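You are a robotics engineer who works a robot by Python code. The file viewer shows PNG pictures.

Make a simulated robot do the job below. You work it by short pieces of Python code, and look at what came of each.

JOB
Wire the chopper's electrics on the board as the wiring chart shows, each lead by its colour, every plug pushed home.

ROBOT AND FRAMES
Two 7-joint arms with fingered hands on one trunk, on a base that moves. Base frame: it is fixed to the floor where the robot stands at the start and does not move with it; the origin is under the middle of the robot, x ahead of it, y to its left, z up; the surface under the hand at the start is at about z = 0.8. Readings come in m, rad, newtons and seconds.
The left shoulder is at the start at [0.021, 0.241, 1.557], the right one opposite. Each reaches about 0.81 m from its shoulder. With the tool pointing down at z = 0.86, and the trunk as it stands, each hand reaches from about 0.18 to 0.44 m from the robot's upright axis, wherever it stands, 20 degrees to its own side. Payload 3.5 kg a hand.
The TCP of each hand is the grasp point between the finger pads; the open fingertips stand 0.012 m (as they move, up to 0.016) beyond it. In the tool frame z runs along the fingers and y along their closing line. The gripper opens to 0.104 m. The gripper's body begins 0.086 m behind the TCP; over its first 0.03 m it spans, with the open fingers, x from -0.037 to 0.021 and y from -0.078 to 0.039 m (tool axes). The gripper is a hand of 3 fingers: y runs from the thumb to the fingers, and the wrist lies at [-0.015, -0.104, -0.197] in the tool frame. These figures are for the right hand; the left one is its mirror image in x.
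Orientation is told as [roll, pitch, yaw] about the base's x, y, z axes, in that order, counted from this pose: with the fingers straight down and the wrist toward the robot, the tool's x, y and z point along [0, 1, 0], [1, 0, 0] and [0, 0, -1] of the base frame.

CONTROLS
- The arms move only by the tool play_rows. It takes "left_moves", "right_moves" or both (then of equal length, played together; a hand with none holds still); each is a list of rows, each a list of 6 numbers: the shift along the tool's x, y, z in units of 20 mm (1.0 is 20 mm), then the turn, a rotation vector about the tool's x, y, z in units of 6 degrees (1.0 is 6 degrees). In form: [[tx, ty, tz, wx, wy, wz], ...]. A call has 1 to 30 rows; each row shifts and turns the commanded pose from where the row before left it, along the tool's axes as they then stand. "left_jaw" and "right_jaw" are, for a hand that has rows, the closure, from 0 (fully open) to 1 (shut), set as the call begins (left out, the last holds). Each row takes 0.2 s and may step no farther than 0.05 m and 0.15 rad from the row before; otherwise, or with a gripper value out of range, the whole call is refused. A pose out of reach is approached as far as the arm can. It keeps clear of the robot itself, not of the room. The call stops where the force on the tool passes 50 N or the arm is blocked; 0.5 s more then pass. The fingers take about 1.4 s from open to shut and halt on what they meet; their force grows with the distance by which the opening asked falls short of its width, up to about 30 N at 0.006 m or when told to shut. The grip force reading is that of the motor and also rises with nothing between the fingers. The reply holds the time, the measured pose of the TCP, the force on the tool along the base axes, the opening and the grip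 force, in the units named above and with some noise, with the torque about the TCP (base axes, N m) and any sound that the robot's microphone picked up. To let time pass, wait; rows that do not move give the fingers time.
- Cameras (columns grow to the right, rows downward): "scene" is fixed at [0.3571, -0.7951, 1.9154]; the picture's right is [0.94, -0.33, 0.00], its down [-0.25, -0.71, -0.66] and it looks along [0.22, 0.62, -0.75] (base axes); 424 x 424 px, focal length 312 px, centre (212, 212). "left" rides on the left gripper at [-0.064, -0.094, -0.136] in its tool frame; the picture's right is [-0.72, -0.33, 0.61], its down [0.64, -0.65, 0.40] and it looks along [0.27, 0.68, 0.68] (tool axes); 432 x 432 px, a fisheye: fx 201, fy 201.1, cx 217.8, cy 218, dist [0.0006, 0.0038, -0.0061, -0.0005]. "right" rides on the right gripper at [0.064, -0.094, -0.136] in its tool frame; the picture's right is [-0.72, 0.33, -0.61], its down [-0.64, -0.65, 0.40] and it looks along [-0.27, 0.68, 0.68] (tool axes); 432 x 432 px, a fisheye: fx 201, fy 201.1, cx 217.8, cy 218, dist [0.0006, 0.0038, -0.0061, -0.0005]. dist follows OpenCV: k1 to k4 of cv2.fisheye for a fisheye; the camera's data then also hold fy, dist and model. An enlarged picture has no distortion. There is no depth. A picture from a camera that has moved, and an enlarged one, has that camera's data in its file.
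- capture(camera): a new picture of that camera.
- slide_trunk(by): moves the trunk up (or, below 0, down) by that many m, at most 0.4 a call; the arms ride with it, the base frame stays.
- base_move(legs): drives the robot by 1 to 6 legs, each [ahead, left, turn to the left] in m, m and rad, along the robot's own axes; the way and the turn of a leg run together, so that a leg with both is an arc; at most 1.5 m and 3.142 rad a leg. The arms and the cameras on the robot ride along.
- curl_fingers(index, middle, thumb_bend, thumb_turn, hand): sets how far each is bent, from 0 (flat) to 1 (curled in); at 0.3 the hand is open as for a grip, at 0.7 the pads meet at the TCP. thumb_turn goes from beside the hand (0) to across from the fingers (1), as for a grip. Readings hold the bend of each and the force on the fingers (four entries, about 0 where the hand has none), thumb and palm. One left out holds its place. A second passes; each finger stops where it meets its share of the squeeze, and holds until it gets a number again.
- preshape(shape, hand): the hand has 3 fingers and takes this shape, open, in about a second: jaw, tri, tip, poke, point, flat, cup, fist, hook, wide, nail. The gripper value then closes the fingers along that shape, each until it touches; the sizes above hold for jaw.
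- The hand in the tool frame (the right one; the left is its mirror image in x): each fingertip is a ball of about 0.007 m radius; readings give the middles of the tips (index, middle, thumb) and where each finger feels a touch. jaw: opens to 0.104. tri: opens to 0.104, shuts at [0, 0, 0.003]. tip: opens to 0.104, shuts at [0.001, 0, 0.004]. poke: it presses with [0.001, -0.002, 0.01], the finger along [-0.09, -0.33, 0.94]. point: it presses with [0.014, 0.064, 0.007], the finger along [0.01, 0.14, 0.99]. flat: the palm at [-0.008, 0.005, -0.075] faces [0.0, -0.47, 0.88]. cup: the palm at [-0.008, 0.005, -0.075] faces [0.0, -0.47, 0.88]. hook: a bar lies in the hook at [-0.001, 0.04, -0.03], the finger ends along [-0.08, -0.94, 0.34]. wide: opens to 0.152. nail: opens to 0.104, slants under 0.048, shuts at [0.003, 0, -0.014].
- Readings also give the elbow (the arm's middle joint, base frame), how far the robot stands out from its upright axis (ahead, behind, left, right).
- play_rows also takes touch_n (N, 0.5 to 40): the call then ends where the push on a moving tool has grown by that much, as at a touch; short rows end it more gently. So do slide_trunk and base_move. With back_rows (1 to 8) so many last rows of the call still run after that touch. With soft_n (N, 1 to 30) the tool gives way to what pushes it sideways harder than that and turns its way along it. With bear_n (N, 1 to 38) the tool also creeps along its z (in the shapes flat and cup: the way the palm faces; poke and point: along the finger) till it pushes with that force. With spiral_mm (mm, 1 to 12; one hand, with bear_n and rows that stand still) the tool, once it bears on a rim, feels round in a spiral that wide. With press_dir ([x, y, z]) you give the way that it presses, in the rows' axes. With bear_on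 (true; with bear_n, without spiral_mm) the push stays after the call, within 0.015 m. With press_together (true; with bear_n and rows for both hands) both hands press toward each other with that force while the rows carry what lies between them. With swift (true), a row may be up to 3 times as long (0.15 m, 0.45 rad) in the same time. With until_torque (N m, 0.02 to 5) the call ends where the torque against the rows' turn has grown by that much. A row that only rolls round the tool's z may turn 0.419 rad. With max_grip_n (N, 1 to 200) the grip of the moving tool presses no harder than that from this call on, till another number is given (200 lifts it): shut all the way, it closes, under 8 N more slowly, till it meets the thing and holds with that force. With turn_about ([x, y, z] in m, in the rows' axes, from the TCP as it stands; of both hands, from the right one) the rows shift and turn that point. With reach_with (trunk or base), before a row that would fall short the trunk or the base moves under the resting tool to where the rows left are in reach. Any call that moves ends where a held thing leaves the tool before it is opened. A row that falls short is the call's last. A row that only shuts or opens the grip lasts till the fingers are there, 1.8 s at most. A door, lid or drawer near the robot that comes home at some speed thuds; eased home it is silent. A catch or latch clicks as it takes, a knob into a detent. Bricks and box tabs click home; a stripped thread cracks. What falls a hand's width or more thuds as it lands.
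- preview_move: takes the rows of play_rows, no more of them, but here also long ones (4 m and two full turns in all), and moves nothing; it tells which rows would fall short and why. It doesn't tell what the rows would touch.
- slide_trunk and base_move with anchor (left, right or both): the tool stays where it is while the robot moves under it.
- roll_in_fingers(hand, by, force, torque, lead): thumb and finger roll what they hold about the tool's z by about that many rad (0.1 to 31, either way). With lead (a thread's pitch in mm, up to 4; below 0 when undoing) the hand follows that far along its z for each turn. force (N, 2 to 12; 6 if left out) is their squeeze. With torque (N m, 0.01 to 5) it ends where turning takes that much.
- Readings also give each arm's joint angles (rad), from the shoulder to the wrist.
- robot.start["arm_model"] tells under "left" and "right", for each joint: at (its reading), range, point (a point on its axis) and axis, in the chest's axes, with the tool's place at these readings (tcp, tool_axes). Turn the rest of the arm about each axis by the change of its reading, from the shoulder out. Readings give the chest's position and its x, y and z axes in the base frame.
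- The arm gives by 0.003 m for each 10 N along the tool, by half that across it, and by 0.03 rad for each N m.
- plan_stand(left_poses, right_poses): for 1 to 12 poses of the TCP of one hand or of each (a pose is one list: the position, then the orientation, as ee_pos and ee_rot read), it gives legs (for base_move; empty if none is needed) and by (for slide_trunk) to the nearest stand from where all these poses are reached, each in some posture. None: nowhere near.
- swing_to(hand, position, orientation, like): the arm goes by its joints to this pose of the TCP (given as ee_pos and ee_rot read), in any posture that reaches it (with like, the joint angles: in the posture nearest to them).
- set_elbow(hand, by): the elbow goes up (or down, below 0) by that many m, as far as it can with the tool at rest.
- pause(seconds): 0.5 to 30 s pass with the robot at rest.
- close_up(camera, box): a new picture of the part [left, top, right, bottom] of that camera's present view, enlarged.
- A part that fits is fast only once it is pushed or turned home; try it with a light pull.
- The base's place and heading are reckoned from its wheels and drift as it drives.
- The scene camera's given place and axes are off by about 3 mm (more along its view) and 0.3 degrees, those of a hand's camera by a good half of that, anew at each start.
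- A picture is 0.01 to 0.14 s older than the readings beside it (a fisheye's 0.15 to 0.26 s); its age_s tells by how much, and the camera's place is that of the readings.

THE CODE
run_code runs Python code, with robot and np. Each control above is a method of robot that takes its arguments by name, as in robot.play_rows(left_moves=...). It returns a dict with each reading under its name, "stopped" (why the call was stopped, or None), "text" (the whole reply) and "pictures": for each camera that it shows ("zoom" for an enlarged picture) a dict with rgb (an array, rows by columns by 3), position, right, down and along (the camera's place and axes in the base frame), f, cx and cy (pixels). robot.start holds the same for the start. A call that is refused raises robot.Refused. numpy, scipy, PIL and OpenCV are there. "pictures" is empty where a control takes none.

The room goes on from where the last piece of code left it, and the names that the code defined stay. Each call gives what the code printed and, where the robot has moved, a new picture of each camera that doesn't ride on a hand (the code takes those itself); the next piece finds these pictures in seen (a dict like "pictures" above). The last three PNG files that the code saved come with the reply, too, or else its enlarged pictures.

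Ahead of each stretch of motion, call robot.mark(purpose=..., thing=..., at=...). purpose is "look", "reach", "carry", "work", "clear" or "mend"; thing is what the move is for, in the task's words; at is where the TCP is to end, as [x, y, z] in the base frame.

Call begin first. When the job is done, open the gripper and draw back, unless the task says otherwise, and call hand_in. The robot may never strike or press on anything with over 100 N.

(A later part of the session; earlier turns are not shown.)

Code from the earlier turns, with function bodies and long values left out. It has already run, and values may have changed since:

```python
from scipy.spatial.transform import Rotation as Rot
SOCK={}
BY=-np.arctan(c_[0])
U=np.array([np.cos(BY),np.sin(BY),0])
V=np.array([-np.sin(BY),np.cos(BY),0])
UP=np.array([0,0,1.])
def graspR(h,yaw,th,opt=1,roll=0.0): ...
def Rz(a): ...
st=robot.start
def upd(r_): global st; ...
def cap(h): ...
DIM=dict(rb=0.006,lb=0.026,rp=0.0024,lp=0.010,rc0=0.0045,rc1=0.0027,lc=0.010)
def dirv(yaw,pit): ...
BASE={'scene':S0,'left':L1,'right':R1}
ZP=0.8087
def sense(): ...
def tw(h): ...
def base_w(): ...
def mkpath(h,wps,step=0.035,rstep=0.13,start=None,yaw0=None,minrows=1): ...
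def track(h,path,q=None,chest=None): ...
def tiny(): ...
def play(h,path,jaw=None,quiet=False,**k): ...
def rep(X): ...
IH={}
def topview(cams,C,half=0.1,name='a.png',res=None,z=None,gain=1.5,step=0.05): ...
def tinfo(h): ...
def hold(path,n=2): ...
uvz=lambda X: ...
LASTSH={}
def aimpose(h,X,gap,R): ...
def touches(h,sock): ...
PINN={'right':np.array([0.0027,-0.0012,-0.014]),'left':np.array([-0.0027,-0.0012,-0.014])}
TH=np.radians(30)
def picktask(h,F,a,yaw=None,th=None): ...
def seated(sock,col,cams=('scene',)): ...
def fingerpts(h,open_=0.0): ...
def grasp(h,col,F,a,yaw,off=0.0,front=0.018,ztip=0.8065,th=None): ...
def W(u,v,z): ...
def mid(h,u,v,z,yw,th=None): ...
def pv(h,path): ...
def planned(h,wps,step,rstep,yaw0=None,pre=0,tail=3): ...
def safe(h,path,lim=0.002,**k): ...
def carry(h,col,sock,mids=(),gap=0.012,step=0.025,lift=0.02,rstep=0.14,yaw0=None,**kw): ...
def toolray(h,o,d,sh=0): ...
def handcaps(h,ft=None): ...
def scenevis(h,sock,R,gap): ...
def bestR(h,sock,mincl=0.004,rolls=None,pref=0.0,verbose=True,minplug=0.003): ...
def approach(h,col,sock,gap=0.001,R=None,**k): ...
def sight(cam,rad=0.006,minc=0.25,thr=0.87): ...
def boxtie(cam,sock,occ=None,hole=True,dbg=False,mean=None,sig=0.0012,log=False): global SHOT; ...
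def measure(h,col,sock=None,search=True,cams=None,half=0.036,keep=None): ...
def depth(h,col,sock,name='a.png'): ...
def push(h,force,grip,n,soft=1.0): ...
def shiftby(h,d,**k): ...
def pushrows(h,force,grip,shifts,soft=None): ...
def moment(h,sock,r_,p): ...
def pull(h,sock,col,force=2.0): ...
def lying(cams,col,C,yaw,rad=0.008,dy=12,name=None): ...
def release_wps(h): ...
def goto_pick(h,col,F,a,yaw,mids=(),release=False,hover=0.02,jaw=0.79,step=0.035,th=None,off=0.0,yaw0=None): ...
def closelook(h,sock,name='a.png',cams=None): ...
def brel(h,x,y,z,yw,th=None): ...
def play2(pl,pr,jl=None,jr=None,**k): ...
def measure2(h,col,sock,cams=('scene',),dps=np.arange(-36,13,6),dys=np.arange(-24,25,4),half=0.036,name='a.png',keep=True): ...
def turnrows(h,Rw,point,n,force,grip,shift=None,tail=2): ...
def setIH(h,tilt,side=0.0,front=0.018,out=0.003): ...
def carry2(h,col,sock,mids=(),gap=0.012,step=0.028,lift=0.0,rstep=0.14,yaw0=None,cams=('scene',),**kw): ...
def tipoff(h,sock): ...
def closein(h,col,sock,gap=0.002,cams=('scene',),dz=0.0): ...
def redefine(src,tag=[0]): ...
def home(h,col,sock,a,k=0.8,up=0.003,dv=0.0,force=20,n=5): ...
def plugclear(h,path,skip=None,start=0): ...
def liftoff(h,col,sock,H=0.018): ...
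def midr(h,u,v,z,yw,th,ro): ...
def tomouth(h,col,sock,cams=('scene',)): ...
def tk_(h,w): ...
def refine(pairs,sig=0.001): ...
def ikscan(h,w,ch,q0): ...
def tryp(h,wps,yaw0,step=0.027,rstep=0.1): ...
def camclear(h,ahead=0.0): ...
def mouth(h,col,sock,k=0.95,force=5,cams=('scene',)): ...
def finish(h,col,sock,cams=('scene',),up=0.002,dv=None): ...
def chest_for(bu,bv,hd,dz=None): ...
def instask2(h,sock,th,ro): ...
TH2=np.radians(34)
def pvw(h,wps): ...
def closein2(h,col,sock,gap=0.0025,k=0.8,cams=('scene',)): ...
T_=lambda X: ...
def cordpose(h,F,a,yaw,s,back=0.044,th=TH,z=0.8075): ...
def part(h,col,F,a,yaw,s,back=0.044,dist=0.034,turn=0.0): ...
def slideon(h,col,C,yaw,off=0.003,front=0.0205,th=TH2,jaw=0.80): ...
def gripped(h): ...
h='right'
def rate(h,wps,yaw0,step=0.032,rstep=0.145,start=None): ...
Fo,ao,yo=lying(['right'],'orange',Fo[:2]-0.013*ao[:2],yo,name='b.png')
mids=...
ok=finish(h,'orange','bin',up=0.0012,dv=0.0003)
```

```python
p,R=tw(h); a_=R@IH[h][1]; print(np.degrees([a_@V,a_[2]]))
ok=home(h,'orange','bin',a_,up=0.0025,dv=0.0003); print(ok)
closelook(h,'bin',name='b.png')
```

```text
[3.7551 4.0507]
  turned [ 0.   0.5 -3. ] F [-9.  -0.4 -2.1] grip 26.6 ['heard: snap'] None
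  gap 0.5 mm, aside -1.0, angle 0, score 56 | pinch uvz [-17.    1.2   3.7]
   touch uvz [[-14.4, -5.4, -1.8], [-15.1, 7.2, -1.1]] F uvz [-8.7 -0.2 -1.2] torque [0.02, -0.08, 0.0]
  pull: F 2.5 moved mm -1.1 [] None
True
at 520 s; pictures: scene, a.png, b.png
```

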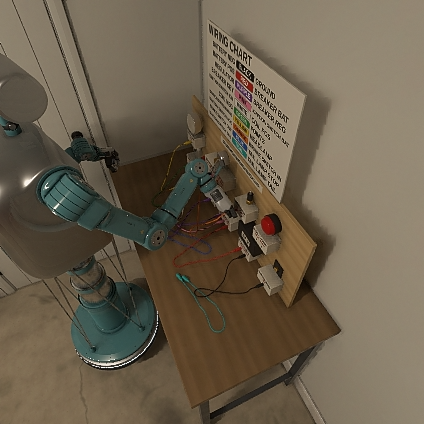

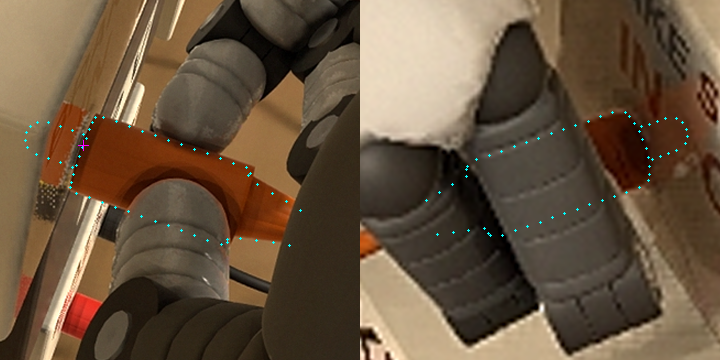

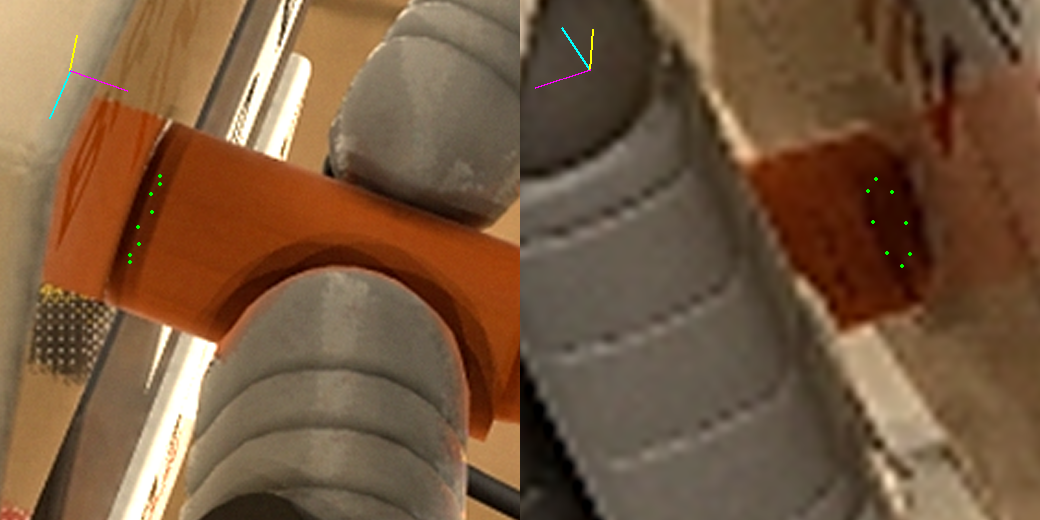

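```python
BASE['scene']=cap('scene')
topview(['scene'],np.array([0.47,-0.17,0.806]),0.075,'top.png',gain=1.5,step=0.02)
topview(['scene'],np.array([0.53,-0.27,0.806]),0.19,'top2.png',gain=1.5,step=0.05)
print(DIM)
```

```text
{'rb': 0.0062, 'lb': 0.0257, 'rp': 0.00265, 'lp': 0.0095, 'rc0': 0.0046, 'rc1': 0.0026, 'lc': 0.01}
at 520 s; pictures: top.png, top2.png
```

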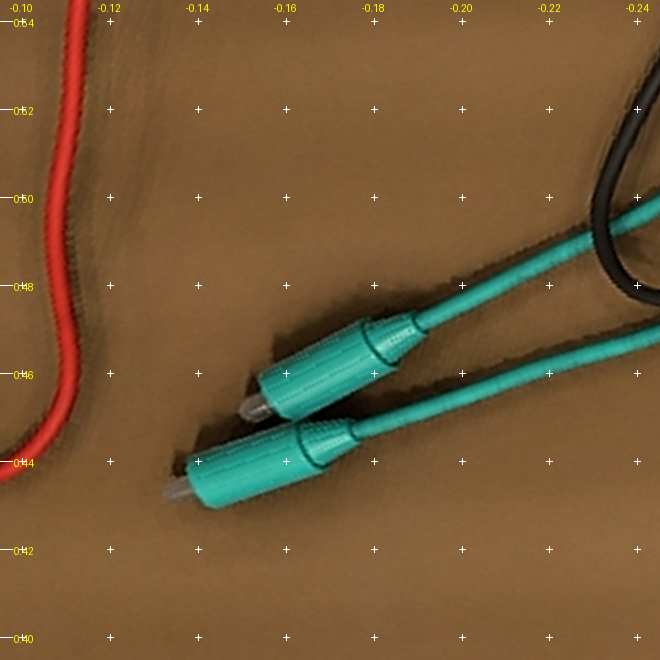

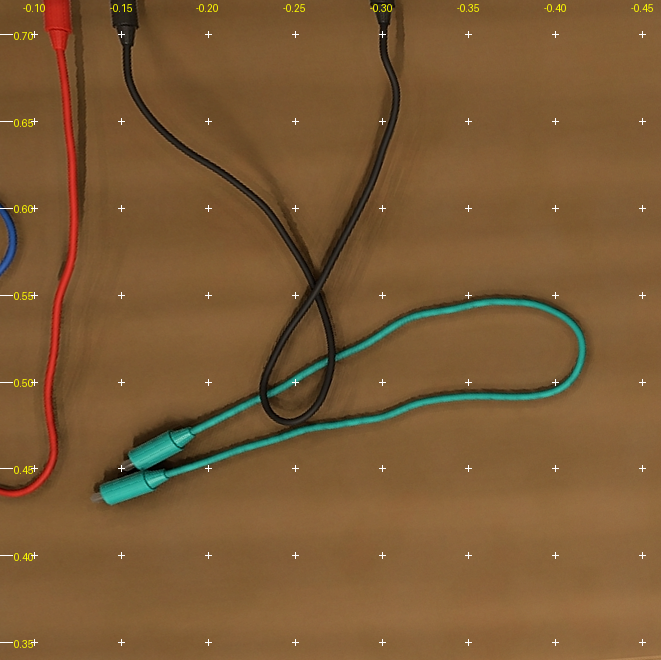

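```python
F1,a1,y1=lying(['scene'],'teal',np.array([0.4605,-0.1695]),np.radians(115),rad=0.004,dy=6,name='a.png')
F2,a2,y2=lying(['scene'],'teal',np.array([0.439,-0.153]),np.radians(107),rad=0.004,dy=6,name='b.png')
R1=graspR(h,y1,TH2); ly=R1[:,1]; print(ly, 'F2 in t1 frame',(F2-F1)@a1,(F2-F1)@ly)
print(PINN[h],st['right_fingertips'])
def thumbpose(F,a,yaw,back,lat,z,th=TH2,thumb=np.array([0.003,-0.0178,-0.0155])):
    R=graspR('right',yaw,th); T_=F-back*a-lat*R[:,1]; T_[2]=z; return T_-R@thumb,R
ph,Rh=thumbpose(F1,a1,y1,0.048,0.0115,0.8075+0.016)
mids=[midr(h,0.585,-0.15,1.05,15,30,8),midr(h,0.505,-0.19,0.96,70,32,12)]
wps=release_wps(h)+mids+[(ph+0.03*UP,Rh,y1),(ph,Rh,y1)]
print(rate(h,wps,BY))
```

```text
lying teal ['scene'] (0.82, [1.0]) F [ 0.4547 -0.1595  0.8061] yaw 117.4
  lying teal ['scene'] (0.79, [0.95]) F [ 0.4355 -0.1428  0.8061] yaw 108.6
[0.8881 0.4597 0.    ] F2 in t1 frame 0.023670905093209484 -0.00938822557735384
[ 0.0027 -0.0012 -0.014 ] [[0.0029, 0.0088, -0.0137], [-0.0085, -0.001, -0.0578], [0.0036, -0.0129, -0.0152]]
({'n': 20, 'q6': 0.77, 'q4': 2.41, 'dq': 0.33, 'marg': 0.1, 'board': 0.011, 'cam': 0.053, 'ik': 0.0}, 'every row is in reach')
at 520 s; pictures: scene, a.png, b.png
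```

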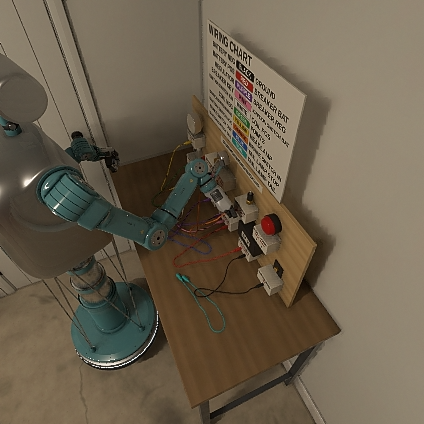

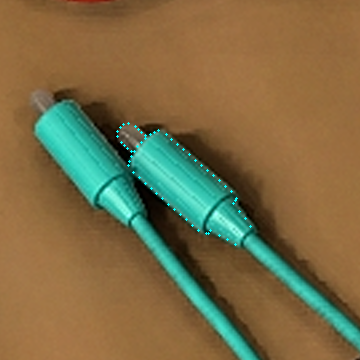

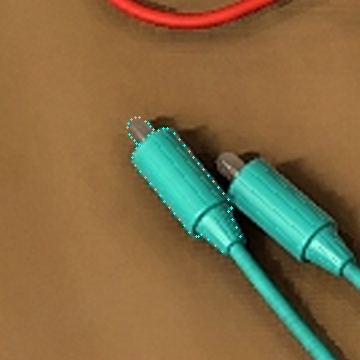

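```python
path=planned(h,wps,0.032,0.145,BY,pre=1)
robot.mark(purpose='clear',thing='orange plug in brake switch IN',at=rep(release_wps(h)[1][0]))
robot.mark(purpose='reach',thing='teal lead',at=rep(picktask(h,F1,a1,y1,TH2)[1]))
safe(h,path,jaw=0.80)
BASE['scene']=cap('scene'); BASE['right']=cap('right')
F1,a1,y1=lying(['right'],'teal',F1[:2]-0.013*a1[:2],y1,rad=0.005,dy=6,name='a.png')
F2,a2,y2=lying(['right'],'teal',F2[:2]-0.013*a2[:2],y2,rad=0.005,dy=6)
print(st['right_fingertips'])
topview(['right'],np.array([0.465,-0.185,0.806]),0.06,'b.png',gain=1.7,step=0.02,z=ZP)
im=seated('bin','orange')
```

```text
clear {'table': 0.013, 'board': 0.011, 'cam': 0.053, 'wall': 0.556, 'knob': 0.517, 'ik': 0.0, 'margin': 0.104} end q [-0.35  0.41  0.39  1.33  1.51 -1.   -0.8 ]
t 526.2 stopped None | pos [ 0.4831 -0.1915  0.8101] rot [ 0.591 -0.006  0.489] F [0.7, 0.3, -1.0] w 0.0208 grip 0.0 [0.0, 0.0, 0.0, 0.1, 0.1, 0.0]
   right joints allow a turn about the tool's z of: [3.316, -0.873]
   err mm [ 1.8 -2.2  1.1] deg [-0.06 -0.39  0.01] q [0.04, 1.169, -1.103, 1.326, 0.405, 0.449, 1.265]
  lying teal ['right'] (0.92, [0.95]) F [ 0.4573 -0.163   0.8089] yaw 118.1
  lying teal ['right'] (0.93, [0.85]) F [ 0.4387 -0.1443  0.8061] yaw 108.8
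[[0.0025, 0.0174, -0.0121], [-0.0091, -0.0042, -0.0474], [0.0026, -0.0196, -0.0155]]
  gap mm bin [('scene', 1.0, 51)]
at 526 s; pictures: scene, a.png, b.png
```

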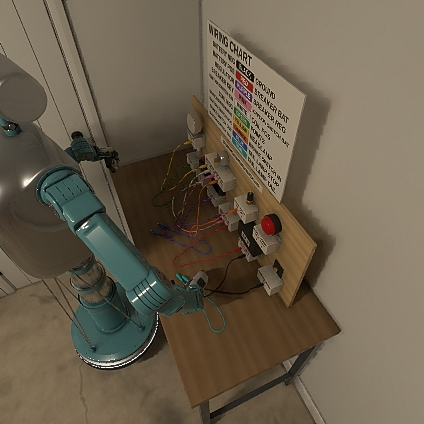

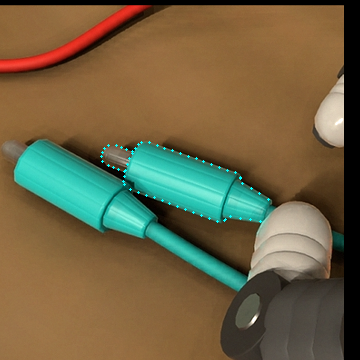

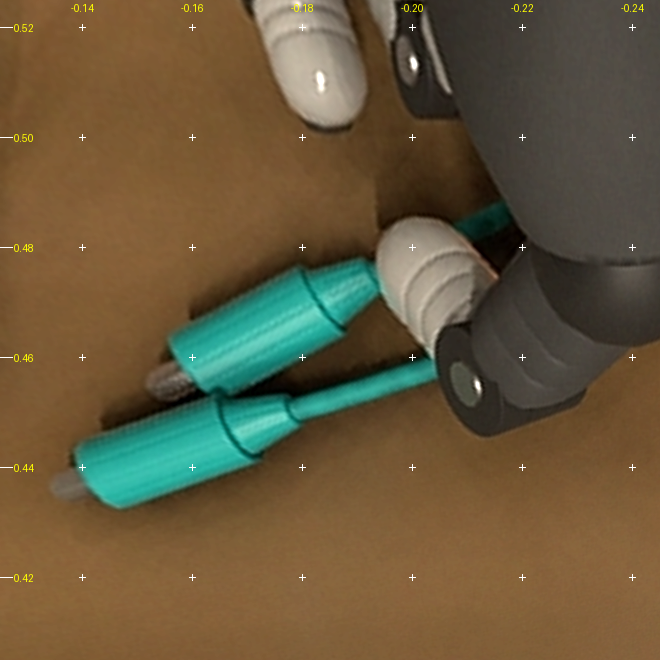

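```python
F1=np.array([0.4585,-0.1615,ZP]); y1=np.radians(118); a1=dirv(y1,0)
thb=np.array(st['right_fingertips'][2]); p,R=tw(h); print('thumb now',p+R@thb)
pts=[(0.048,0.012,0.819),(0.048,0.012,0.812),(0.047,0.0122,0.8082),(0.043,0.0135,0.8076),(0.036,0.015,0.8076),(0.028,0.0155,0.8076),(0.0215,0.0155,0.8076)]
path=[(p,R)]+[thumbpose(F1,a1,y1,b_,l_,z_,thumb=thb) for b_,l_,z_ in pts]
print(pv(h,path))
play(h,hold(path,2)); tinfo(h)
BASE['right']=cap('right')
topview(['right'],np.array([0.46,-0.17,0.806]),0.05,'b.png',gain=1.7,step=0.02,z=ZP)
F1,a1,y1=lying(['right'],'teal',F1[:2]-0.013*a1[:2],y1,rad=0.005,dy=8,name='a.png')
p,R=tw(h); print([np.round(p+R@np.array(t),4) for t in st['right_fingertips']])
```

```text
thumb now [ 0.4668 -0.2108  0.8243]
every row is in reach
t 528.1 stopped None | pos [ 0.4695 -0.1676  0.7949] rot [0.594 0.002 0.499] F [0.9, -2.3, 5.8] w 0.0216 grip 0.0 [0.8, 0.0, 0.1, 0.1, 1.2, 0.0]
   right joints allow a turn about the tool's z of: [3.316, -1.047]
   err mm [-2.2  0.9  0.4] deg [-0.01  0.21 -0.16] q [0.038, 1.107, -1.094, 1.328, 0.396, 0.398, 1.236]
   tips [0.0018, 0.0176, -0.0145] [0.0021, -0.0176, -0.0158] touch [[-0.003, 0.0199, -0.0074], None, [-0.0021, -0.02, -0.0085]] forces [0.8, 0.0, 0.1, 0.1, 1.2, 0.0] mean [0.9, -2.25, 4.21]
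  lying teal ['right'] (0.83, [0.85]) F [ 0.4568 -0.1611  0.8061] yaw 118.6
[array([ 0.4856, -0.1695,  0.8066]), array([ 0.4792, -0.204 ,  0.8279]), array([ 0.4547, -0.1864,  0.808 ])]
at 528 s; pictures: scene, b.png, a.png
```

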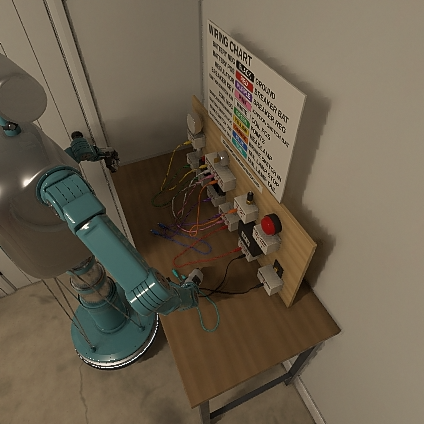

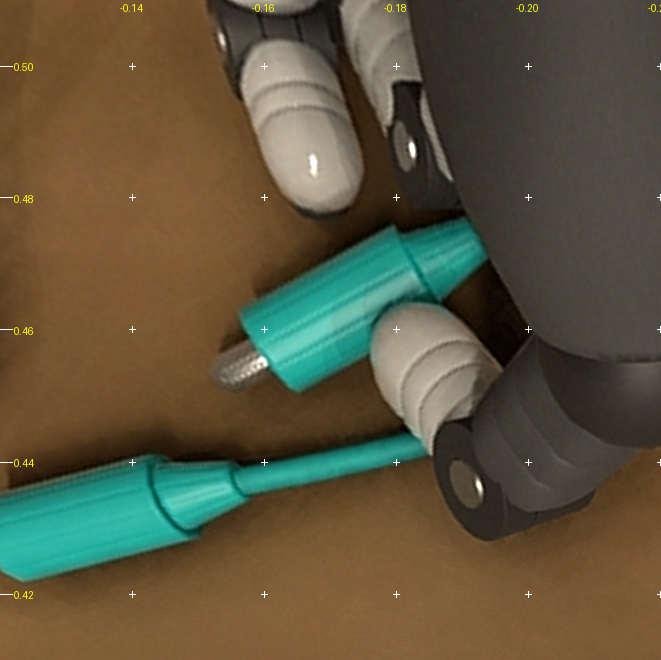

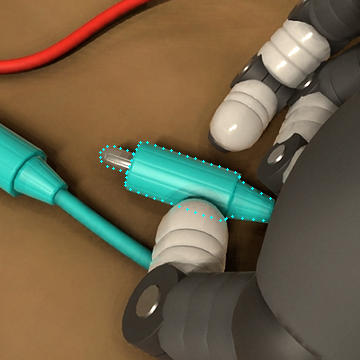

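```python
def closeon(h,col,F,a):
    p,R=tw(h)
    upd(robot.play_rows(**{h+'_moves':[[0]*6]*4,h+'_jaw':1.0},max_grip_n=5,bear_n=3,press_dir=[float(x) for x in R.T@(-UP)])); sense(); tinfo(h)
    p,R=tw(h); print('  closed: w',st[h+'_gripper_width'],'tips z',[round(float((p+R@np.array(t))[2]),4) for t in st[h+'_fingertips']][::2])
    Ft=R.T@(F-p); Ft[1]=PINN[h][1]; IH[h]=(Ft,R.T@a); return measure(h,col,cams=(),search=False)
r_=closeon(h,'teal',F1,a1); print(gripped(h))
```

```text
tips [0.0029, 0.0086, -0.0126] [0.0031, -0.0125, -0.0154] touch [[0.0031, 0.0049, -0.0136], None, [0.0025, -0.0078, -0.0136]] forces [5.2, 0.0, 0.1, 0.0, 5.1, 0.0] mean [-0.22, -1.24, 3.23]
  closed: w 0.0074 tips z [0.8051, 0.8076]
  plug ['right'] [85] shift [0. 0. 0.] 0 tip(tool) [26.1 -0.8  3.2] own-only [26.1 -0.8  3.2] tilt 34.7 side 1.7 front 18.2 off y 0.3 out 1.4 F z 0.8052
True
at 529 s; pictures: scene, a.png
```

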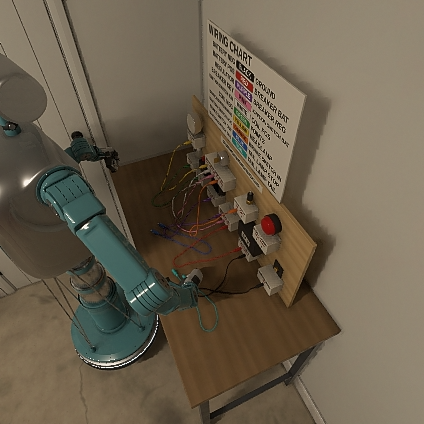

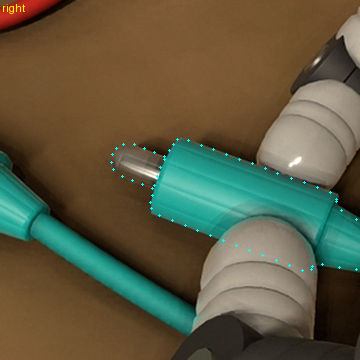

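```python
setIH(h,29,-1,0.019,0.003)
p,R=tw(h)
Ri=bestR(h,'itail',rolls=np.arange(10,41,2)); pi,_=aimpose(h,SOCK['itail'],0.012,Ri)
for m1,m2,m3 in [((0.385,-0.17,0.845,120,32,5),(0.365,-0.10,0.90,100,30,18),(0.50,-0.03,1.02,45,30,20)),
                 ((0.385,-0.17,0.845,120,32,0),(0.37,-0.10,0.89,95,30,5),(0.50,-0.03,1.02,40,30,15)),
                 ((0.385,-0.17,0.845,120,32,10),(0.37,-0.11,0.89,100,30,25),(0.51,-0.04,1.01,40,30,25))]:
    mids=[midr(h,*m1),midr(h,*m2),midr(h,*m3)]
    wps=[(p+0.022*UP,R,y1)]+mids+[(pi-0.022*U+0.003*UP,Ri,BY),(pi,Ri,BY)]
    print(rate(h,wps,y1,0.03,0.14)); 
    path=mkpath(h,wps,0.03,0.14,yaw0=y1); tr=track(h,path); print(np.array([t[0] for t in tr])[::3].round(2))
tiny()
```

```text
itail: hand tilt 29 roll 22 clearance 0.0147 to plugs 0.0042 plug pitch 0.4 scene sees 1.00
({'n': 23, 'q6': 0.05, 'q4': 2.48, 'dq': 0.26, 'marg': 0.03, 'board': 0.039, 'cam': 0.082, 'ik': 0.005}, 'every row is in reach')
[[ 0.03  1.1  -1.09  1.33  0.41  0.39  1.22]
 [-0.23  1.22 -0.85  1.69  0.61  0.18  0.97]
 [-0.64  0.99 -0.28  2.09  0.57 -0.47  0.96]
 [-0.6   0.69 -0.2   2.38  0.25 -1.01  1.38]
 [-0.33  0.46 -0.24  2.48  0.07 -1.5   1.63]
 [-0.03  0.12 -0.25  2.35 -0.24 -1.81  1.71]
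 [ 0.16 -0.18 -0.18  2.07 -0.61 -1.84  1.85]
 [ 0.46 -0.23 -0.07  1.66 -0.67 -1.81  2.09]]
({'n': 23, 'q6': 0.11, 'q4': 2.48, 'dq': 0.34, 'marg': 0.03, 'board': 0.039, 'cam': 0.082, 'ik': 0.001}, 'every row is in reach')
[[ 0.03  1.1  -1.09  1.33  0.41  0.39  1.22]
 [-0.29  1.21 -0.8   1.67  0.65  0.23  0.89]
 [-0.79  0.68 -0.07  2.06  0.62 -0.37  0.55]
 [-0.78  0.14  0.01  2.33  0.13 -0.8   0.82]
 [-0.5   0.17 -0.22  2.48 -0.27 -1.34  1.41]
 [-0.12 -0.06 -0.24  2.37 -0.49 -1.72  1.56]
 [ 0.15 -0.21 -0.19  2.06 -0.68 -1.83  1.84]
 [ 0.46 -0.23 -0.06  1.66 -0.67 -1.81  2.09]]
({'n': 23, 'q6': 0.0, 'q4': 2.43, 'dq': 0.23, 'marg': 0.08, 'board': 0.039, 'cam': 0.082, 'ik': 0.0}, 'every row is in reach')
[[ 0.03  1.1  -1.09  1.33  0.41  0.39  1.22]
 [-0.16  1.25 -0.93  1.69  0.57  0.15  1.06]
 [-0.32  1.2  -0.65  2.05  0.58 -0.42  1.23]
 [-0.41  1.06 -0.47  2.3   0.33 -0.85  1.74]
 [-0.29  0.79 -0.34  2.43  0.26 -1.34  1.95]
 [-0.02  0.41 -0.31  2.35  0.06 -1.77  2.03]
 [ 0.16 -0.08 -0.2   2.09 -0.47 -1.88  1.95]
 [ 0.46 -0.22 -0.07  1.66 -0.67 -1.82  2.09]]
at 530 s; pictures: scene, t.png
```

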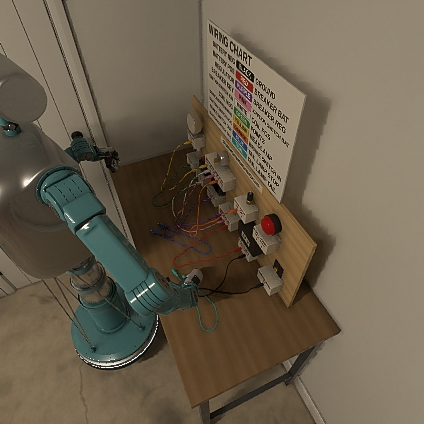

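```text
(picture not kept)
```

```python
m1,m2,m3=((0.385,-0.17,0.845,120,32,10),(0.37,-0.11,0.89,100,30,25),(0.51,-0.04,1.01,40,30,25))
wps=[(p+0.022*UP,R,y1),midr(h,*m1),midr(h,*m2)]
path=planned(h,wps,0.026,0.14,y1,tail=0)
robot.mark(purpose='carry',thing='teal lead to IGNITION SWITCH TAIL',at=rep(pi))
safe(h,path,jaw=1.0,max_grip_n=12); tinfo(h)
BASE['scene']=cap('scene'); BASE['right']=cap('right')
topview(['scene','right'],np.array([0.50,-0.25,0.806]),0.17,'b.png',gain=1.5,step=0.05)
```

```text
clear {'table': -0.003, 'board': 0.18, 'cam': 0.322, 'wall': 0.691, 'knob': 0.613, 'ik': 0.0, 'margin': 0.34} end q [-0.37  1.13 -0.55  2.17  0.47 -0.66  1.49]
t 531.9 stopped None | pos [ 0.3787 -0.0767  0.8929] rot [0.521 0.437 0.184] F [0.5, 0.1, 0.9] w 0.0061 grip 11.9 [10.8, 0.0, 0.1, 0.0, 10.1, 0.0]
   right joints allow a turn about the tool's z of: [2.094, -0.524]
   err mm [-0.4  1.3  1.8] deg [-0.09 -0.11 -0.12] q [-0.377, 1.121, -0.532, 2.183, 0.478, -0.677, 1.482]
   tips [0.0034, 0.0093, -0.0139] [0.003, -0.013, -0.0142] touch [[0.0023, 0.0042, -0.0117], None, [0.0026, -0.0078, -0.0134]] forces [10.8, 0.0, 0.1, 0.0, 10.1, 0.0] mean None
at 532 s; pictures: scene, b.png
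```

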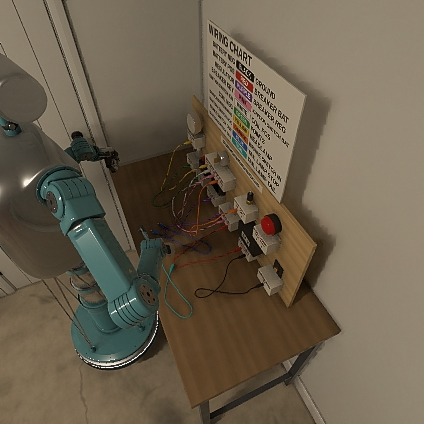

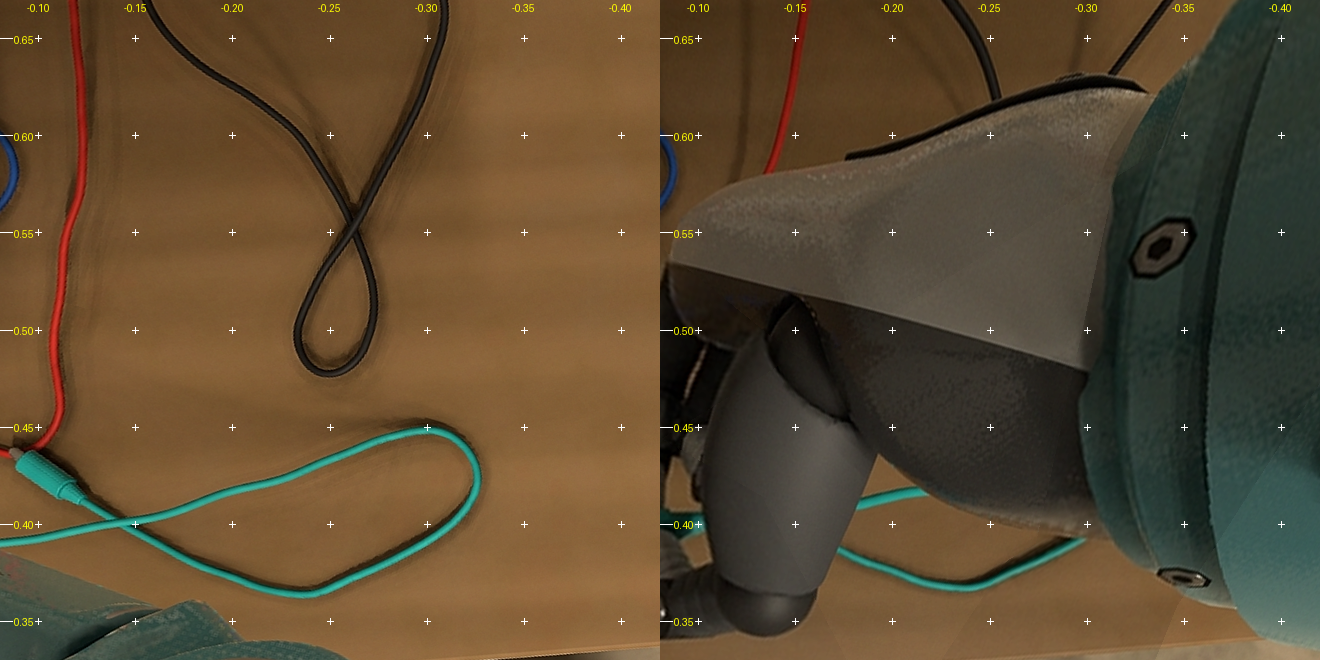

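```python
r_=carry2(h,'teal','itail',lift=0.0,mids=[midr(h,*m3)],rolls=np.arange(10,41,2),yaw0=np.radians(100),step=0.03)
print(np.round(uvz(tipoff(h,'itail'))*1e3,1))
```

```text
itail: hand tilt 29 roll 22 clearance 0.0147 to plugs 0.0042 plug pitch 0.4 scene sees 1.00
clear {'table': 0.08, 'board': 0.039, 'cam': 0.082, 'wall': 0.486, 'knob': 0.489, 'ik': 0.0, 'margin': 0.084} end q [ 0.49 -0.21 -0.05  1.6  -0.64 -1.79  2.1 ]
t 535.8 stopped None | pos [0.6586 0.0597 1.0227] rot [ 0.502  0.386 -1.5  ] F [0.5, 0.0, -0.4] w 0.0055 grip 12.0 [10.6, 0.1, 0.0, 0.1, 10.0, 0.0]
   right joints allow a turn about the tool's z of: [1.571, -6.283]
   err mm [ 0.2  1.2 -0.9] deg [0.11 0.42 0.16] q [0.553, 0.054, -0.328, 1.592, -0.302, -1.923, 2.365]
   tips [0.0028, 0.0086, -0.0129] [0.0008, -0.0135, -0.0151] touch [[0.0013, 0.0043, -0.0119], None, [0.0014, -0.0078, -0.0117]] forces [10.6, 0.1, 0.0, 0.1, 10.0, 0.0] mean [0.17, 0.1, -0.11]
   cand 124 [85. 39.] tip-hole uvz [-15.3   2.2  -0.6] axis yaw,pitch [2.7 0.3]
   cand 124 [85. 39.] tip-hole uvz [-15.3   2.2  -0.6] axis yaw,pitch [2.7 0.2]
   cand 124 [85. 39.] tip-hole uvz [-15.3   2.2  -0.6] axis yaw,pitch [2.7 0.2]
  plug ['right', 'scene'] shift [-2.2 -0.3 -0.4] 10 tilt 29.6 side -3.5 front 19.0 off y 0.0 out 1.5
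[-15.3   2.2  -0.6]
at 536 s; pictures: scene, a.png
```

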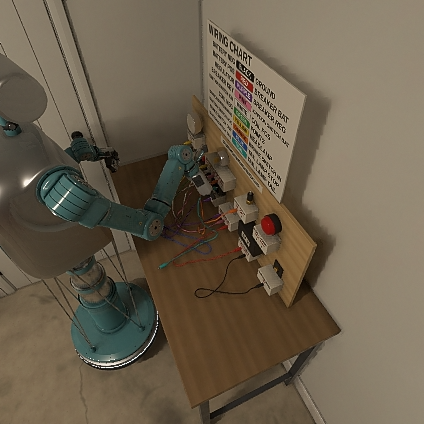

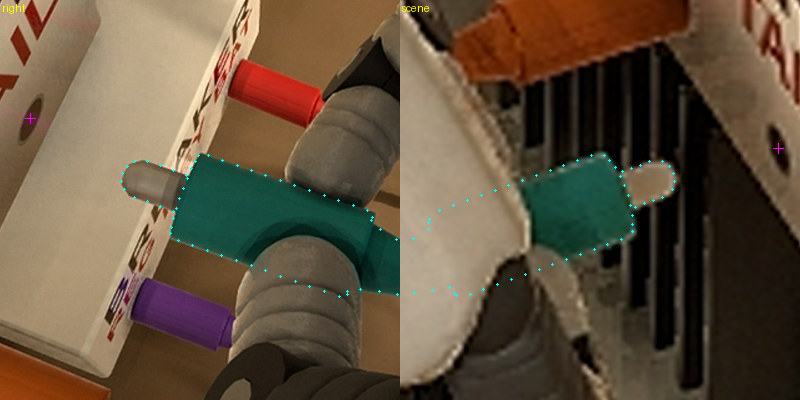

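```python
ok=finish(h,'teal','itail',up=0.0012,dv=0.0003); print(ok,st['right_joint angles'])
closelook(h,'itail',name='b.png')
```

```text
cand 123 [86. 37.] tip-hole uvz [-2.3  1.3  0.3] axis yaw,pitch [3.4 1.2]
   cand 123 [86. 37.] tip-hole uvz [-2.3  1.3  0.3] axis yaw,pitch [3.4 1.2]
   cand 123 [86. 37.] tip-hole uvz [-2.3  1.3  0.4] axis yaw,pitch [3.5 1.2]
  plug ['right', 'scene'] shift [-2.2 -0.3 -0.4] 0 tilt 29.2 side -4.6 front 18.6 off y 0.1 out 1.8
  centred by [-0.2 -2.1 -1. ]
  push 5 N: moved uvz [ 5.8 -0.3  1.8] F [-2.2  0.6 -2. ] mean [-0.8 -0.2 -0.4] grip 10.0 touch [[0.0018, 0.0038, -0.0118], None, [0.003, -0.0082, -0.0105]] [] None
   cand 91 [70. 24.] tip-hole uvz [ 3.1 -0.7  2.1] axis yaw,pitch [5.4 7.6]
   cand 91 [70. 24.] tip-hole uvz [ 3.  -0.7  2.2] axis yaw,pitch [5.5 8. ]
   cand 89 [69. 21.] tip-hole uvz [ 3.4 -0.8  1.5] axis yaw,pitch [4.8 4.5]
  plug ['right', 'scene'] shift [-2.2 -0.3 -0.4] 0 tilt 24.0 side -8.8 front 18.3 off y 1.4 out 3.5
   touch uvz [[-25.2, -8.0, -2.4], [-23.3, 3.3, 1.6]] F uvz [-0.8 -0.2 -0.4] torque [0.02, -0.04, 0.0]
  not in yet [ 3.1 -0.7  2.1]
False [0.592, 0.059, -0.307, 1.522, -0.29, -1.883, 2.351]
at 539 s; pictures: scene, a.png, b.png
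```

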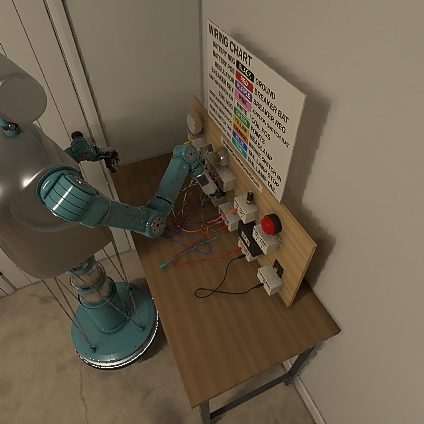

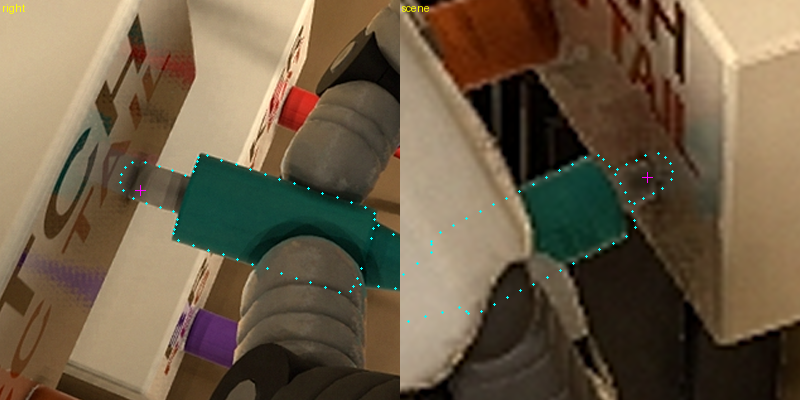

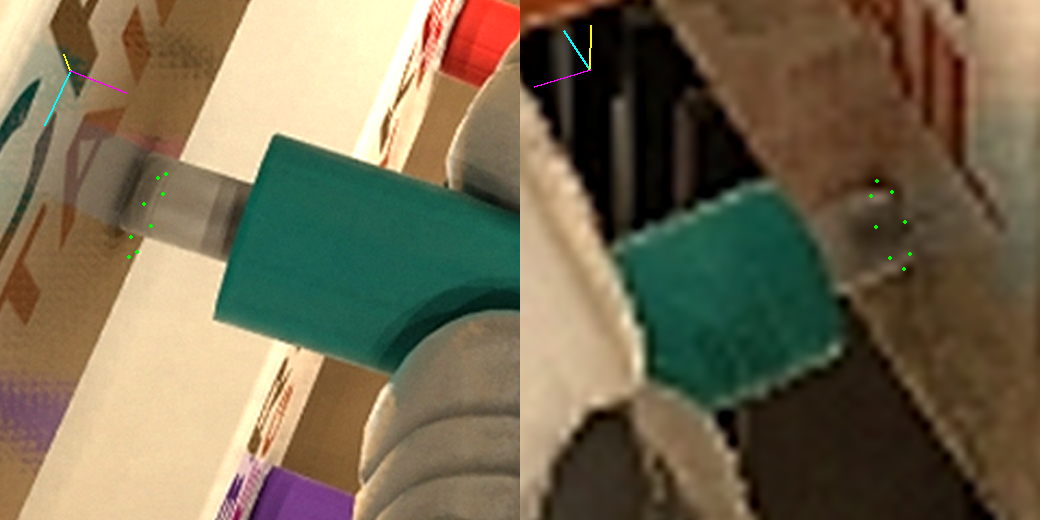

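```python
Rw=Rz(np.radians(-4.0))@Rot.from_rotvec(np.radians(3.0)*V).as_matrix()
p,R=tw(h); a_=R@IH[h][1]; print(np.degrees([(Rw@a_)@V,(Rw@a_)[2]]))
ok=turnrows(h,Rw,SOCK['itail']-LASTSH[h],4,4,16,shift=0.0012*UP); BASE['scene']=cap('scene')
F_,a_=measure2(h,'teal','itail',cams=('scene',),dps=(-8,-4,0,4,8),dys=(-6,-3,0,3,6),ss=0.06,side0=IH[h][1][1]); touches(h,'itail')
closelook(h,'itail',name='b.png'); print(ok)
```

```text
[1.4659 4.6802]
  turned [ 0.2  2.7 -3.9] F [-2.3  1.  -0.7] grip 16.1 [] None
   cand 106 [72. 35.] tip-hole uvz [ 1.9  0.2 -0.4] axis yaw,pitch [-0.  -2.8]
   cand 106 [72. 35.] tip-hole uvz [ 1.9  0.2 -0.4] axis yaw,pitch [ 0.  -2.6]
   cand 106 [72. 35.] tip-hole uvz [ 1.9  0.2 -0.4] axis yaw,pitch [ 0.  -2.8]
  plug ['right', 'scene'] shift [-2.2 -0.3 -0.4] 0 tilt 30.6 side -4.5 front 18.1 off y 0.7 out 1.7
   touch uvz [[-26.8, -4.3, -2.9], [-23.9, 6.3, 2.4]] F uvz [-3.   0.5 -0.4] torque [-0.01, -0.03, 0.01]
False
at 540 s; pictures: scene, a.png, b.png
```

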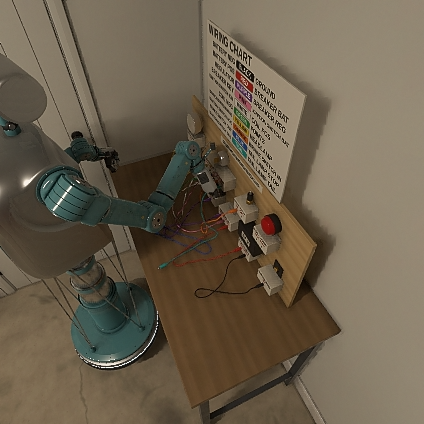

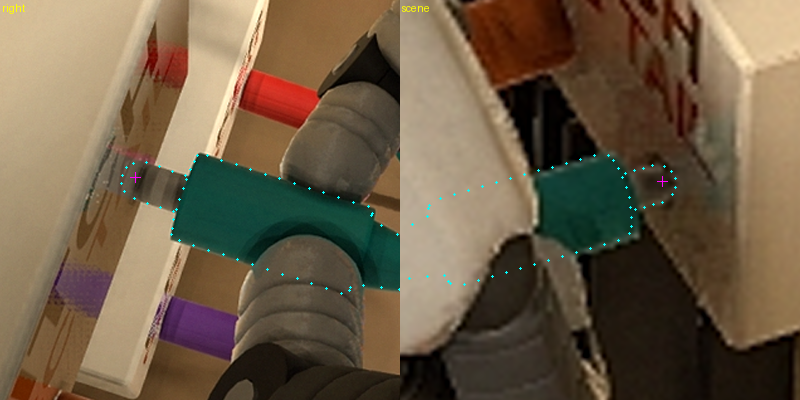

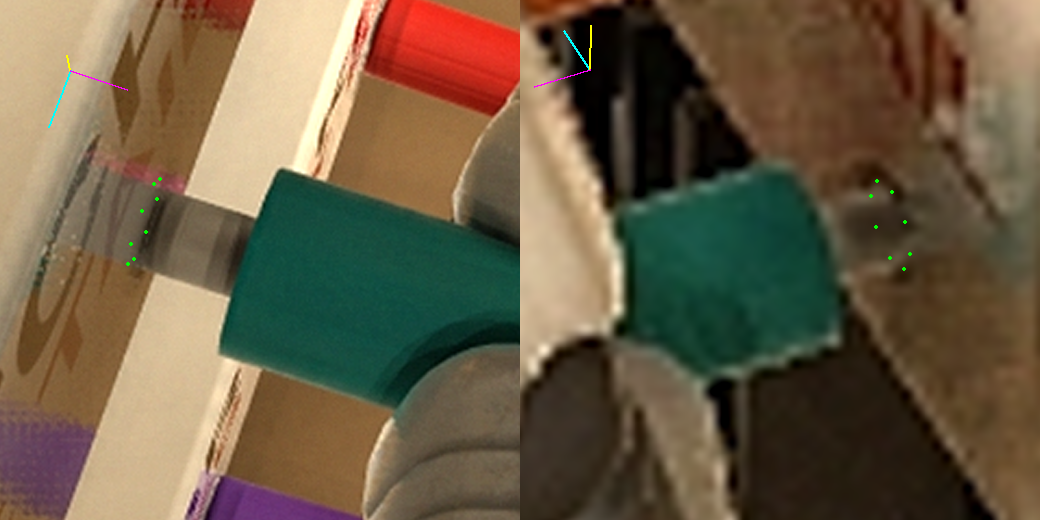

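```python
ok=home(h,'teal','itail',a_,up=-0.0003,dv=0.0002); print(ok)
closelook(h,'itail',name='b.png')
```

```text
turned [-0.1  0.2 -0.1] F [-16.3  -1.4   0.3] grip 26.3 ['heard: snap'] None
  gap -1.0 mm, aside 1.0, angle 0, score 53 | pinch uvz [-18.1  -0.7   2.8]
   touch uvz [[-15.8, -5.8, -2.9], [-16.5, 4.3, 1.6]] F uvz [-13.1  -0.3  -0.2] torque [-0.01, -0.16, -0.05]
  pull: F 4.3 moved mm -4.0 [] None
True
at 543 s; pictures: scene, a.png, b.png
```

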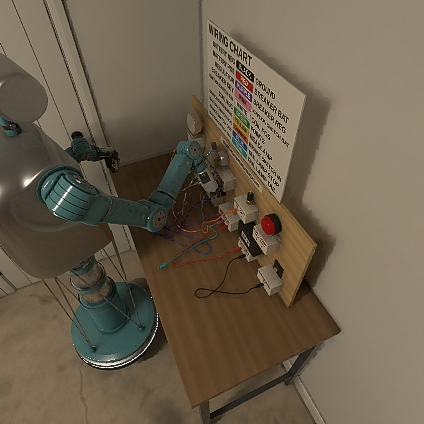

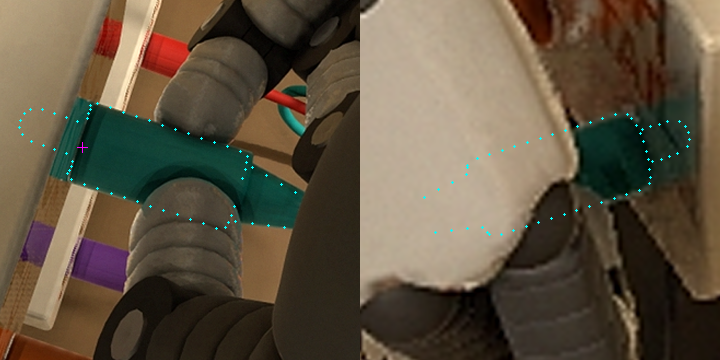

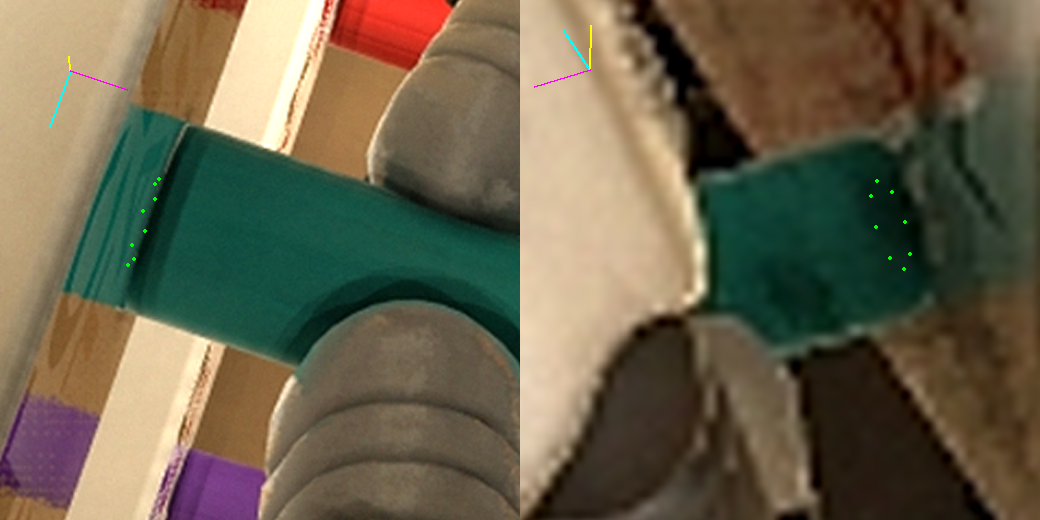

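```python
BASE['scene']=cap('scene')
topview(['scene'],np.array([0.42,-0.09,0.806]),0.075,'top.png',gain=1.6,step=0.02)
topview(['scene'],np.array([0.52,-0.03,0.806]),0.2,'top2.png',gain=1.6,step=0.05)
```

```text
at 543 s; pictures: top.png, top2.png
```

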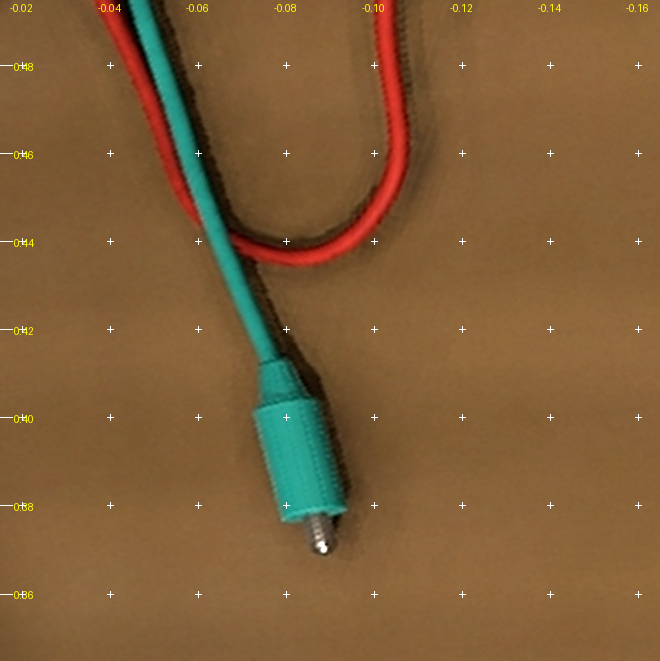

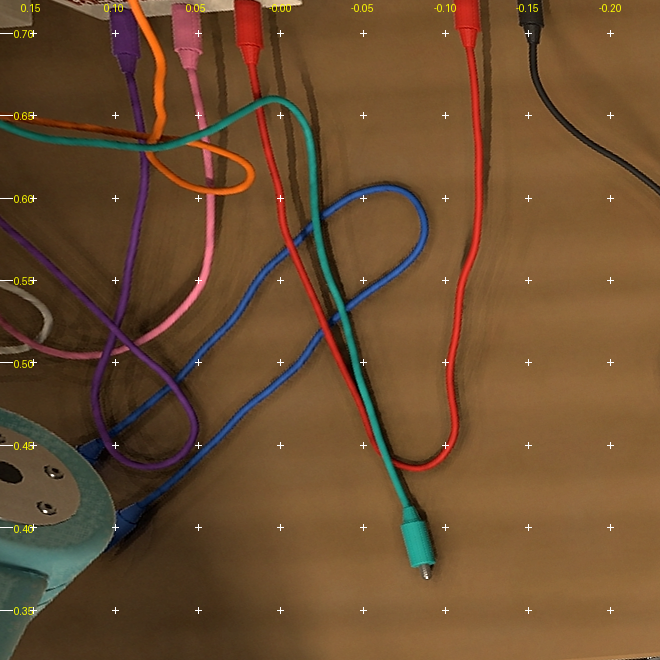

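```python
Ft,at,yt=lying(['scene'],'teal',np.array([0.391,-0.083]),np.radians(196),name='b.png')
for th in (TH2,TH):
  _,pg,Rg,_=picktask(h,Ft,at,yt,th)
  for m2,m3 in [((0.52,-0.08,0.99,60,30,20),(0.44,-0.15,0.92,135,30,20)),((0.52,-0.08,0.99,60,30,25),(0.45,-0.17,0.93,135,30,30)),((0.51,-0.09,0.97,60,30,20),(0.44,-0.16,0.90,140,30,20))]:
    mids=[midr(h,0.595,-0.015,1.055,12,30,15),midr(h,*m2),midr(h,*m3)]
    wps=release_wps(h)+mids+[(pg+0.05*UP,Rg,yt),(pg+0.02*UP,Rg,yt),(pg,Rg,yt)]
    path=mkpath(h,wps,0.032,0.145,yaw0=BY)
    print(rate(h,wps,BY)[0],pv(h,path)[:330]); print(track(h,path)[-1][0].round(2))
```

```text
lying teal ['scene'] (0.84, [0.93]) F [ 0.3785 -0.0875  0.8061] yaw 194.8
{'n': 30, 'q6': 0.97, 'q4': 2.3, 'dq': 0.2, 'marg': 0.08, 'board': 0.012, 'cam': 0.052, 'ik': 0.0} every row is in reach
[ 0.29  0.64 -0.76  1.1   1.65 -1.31 -1.28]
{'n': 31, 'q6': 1.12, 'q4': 2.28, 'dq': 0.22, 'marg': 0.08, 'board': 0.012, 'cam': 0.052, 'ik': 0.0} every row is in reach
[ 0.3   0.64 -0.79  1.1   1.67 -1.3  -1.29]
{'n': 30, 'q6': 0.92, 'q4': 2.29, 'dq': 0.21, 'marg': 0.08, 'board': 0.012, 'cam': 0.052, 'ik': 0.0} every row is in reach
[ 0.29  0.64 -0.76  1.1   1.65 -1.31 -1.28]
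{'n': 30, 'q6': 0.97, 'q4': 2.3, 'dq': 0.2, 'marg': 0.08, 'board': 0.012, 'cam': 0.052, 'ik': 0.0} every row is in reach
[ 0.24  0.67 -0.74  1.19  1.62 -1.25 -1.28]
{'n': 31, 'q6': 1.13, 'q4': 2.28, 'dq': 0.22, 'marg': 0.08, 'board': 0.012, 'cam': 0.052, 'ik': 0.0} every row is in reach
[ 0.25  0.68 -0.76  1.19  1.64 -1.24 -1.28]
{'n': 30, 'q6': 0.92, 'q4': 2.29, 'dq': 0.21, 'marg': 0.08, 'board': 0.012, 'cam': 0.052, 'ik': 0.0} every row is in reach
[ 0.24  0.67 -0.74  1.19  1.62 -1.25 -1.28]
at 543 s; pictures: scene, b.png
```

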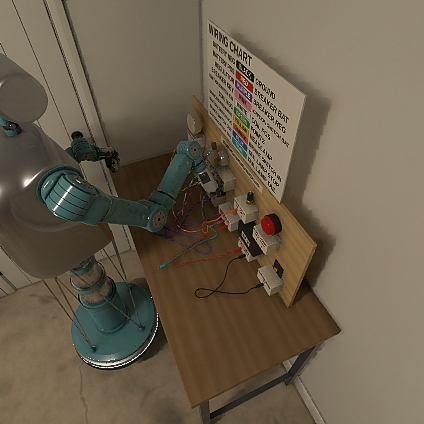

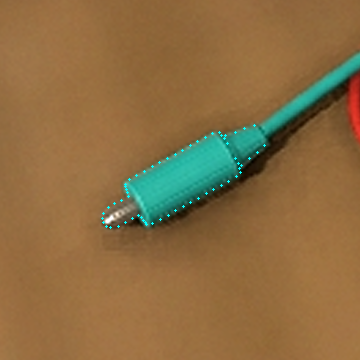

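```python
mids=[midr(h,0.595,-0.015,1.055,12,30,15),midr(h,0.52,-0.08,0.99,60,30,20),midr(h,0.44,-0.15,0.92,135,30,20)]
robot.mark(purpose='clear',thing='teal plug in ignition switch TAIL',at=rep(release_wps(h)[1][0]))
goto_pick(h,'teal',Ft,at,yt,mids=mids,release=True,th=TH2,jaw=0.79,step=0.032)
print(st['stopped'],st['right_joint angles'],st['right_gripper_width'])
BASE['scene']=cap('scene'); BASE['right']=cap('right')
Ft,at,yt=lying(['right'],'teal',Ft[:2]-0.013*at[:2],yt,name='b.png')
im=seated('itail','teal')
```

```text
clear {'table': 0.017, 'board': 0.012, 'cam': 0.052, 'wall': 0.481, 'knob': 0.485, 'ik': 0.0, 'margin': 0.096} end q [ 0.28  0.7  -0.78  1.21  1.68 -1.3  -1.21]
t 551.1 stopped None | pos [ 0.3859 -0.083   0.8148] rot [0.599 0.004 1.84 ] F [-0.9, 0.1, -0.7] w 0.0227 grip 0.0 [0.1, 0.1, 0.0, 0.0, 0.0, 0.1]
   right joints allow a turn about the tool's z of: [2.618, -1.047]
   err mm [-5.6 -3.1  2.3] deg [-0.16  0.21 -0.12] q [0.159, 0.604, -0.504, 1.244, 1.478, -1.45, -1.196]
None [0.159, 0.604, -0.504, 1.244, 1.478, -1.45, -1.196] 0.0227
  lying teal ['right'] (0.48, [0.61]) F [ 0.3794 -0.0889  0.8061] yaw 194.3
  gap mm itail [('scene', -0.5, 58)]
at 551 s; pictures: scene, b.png
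```

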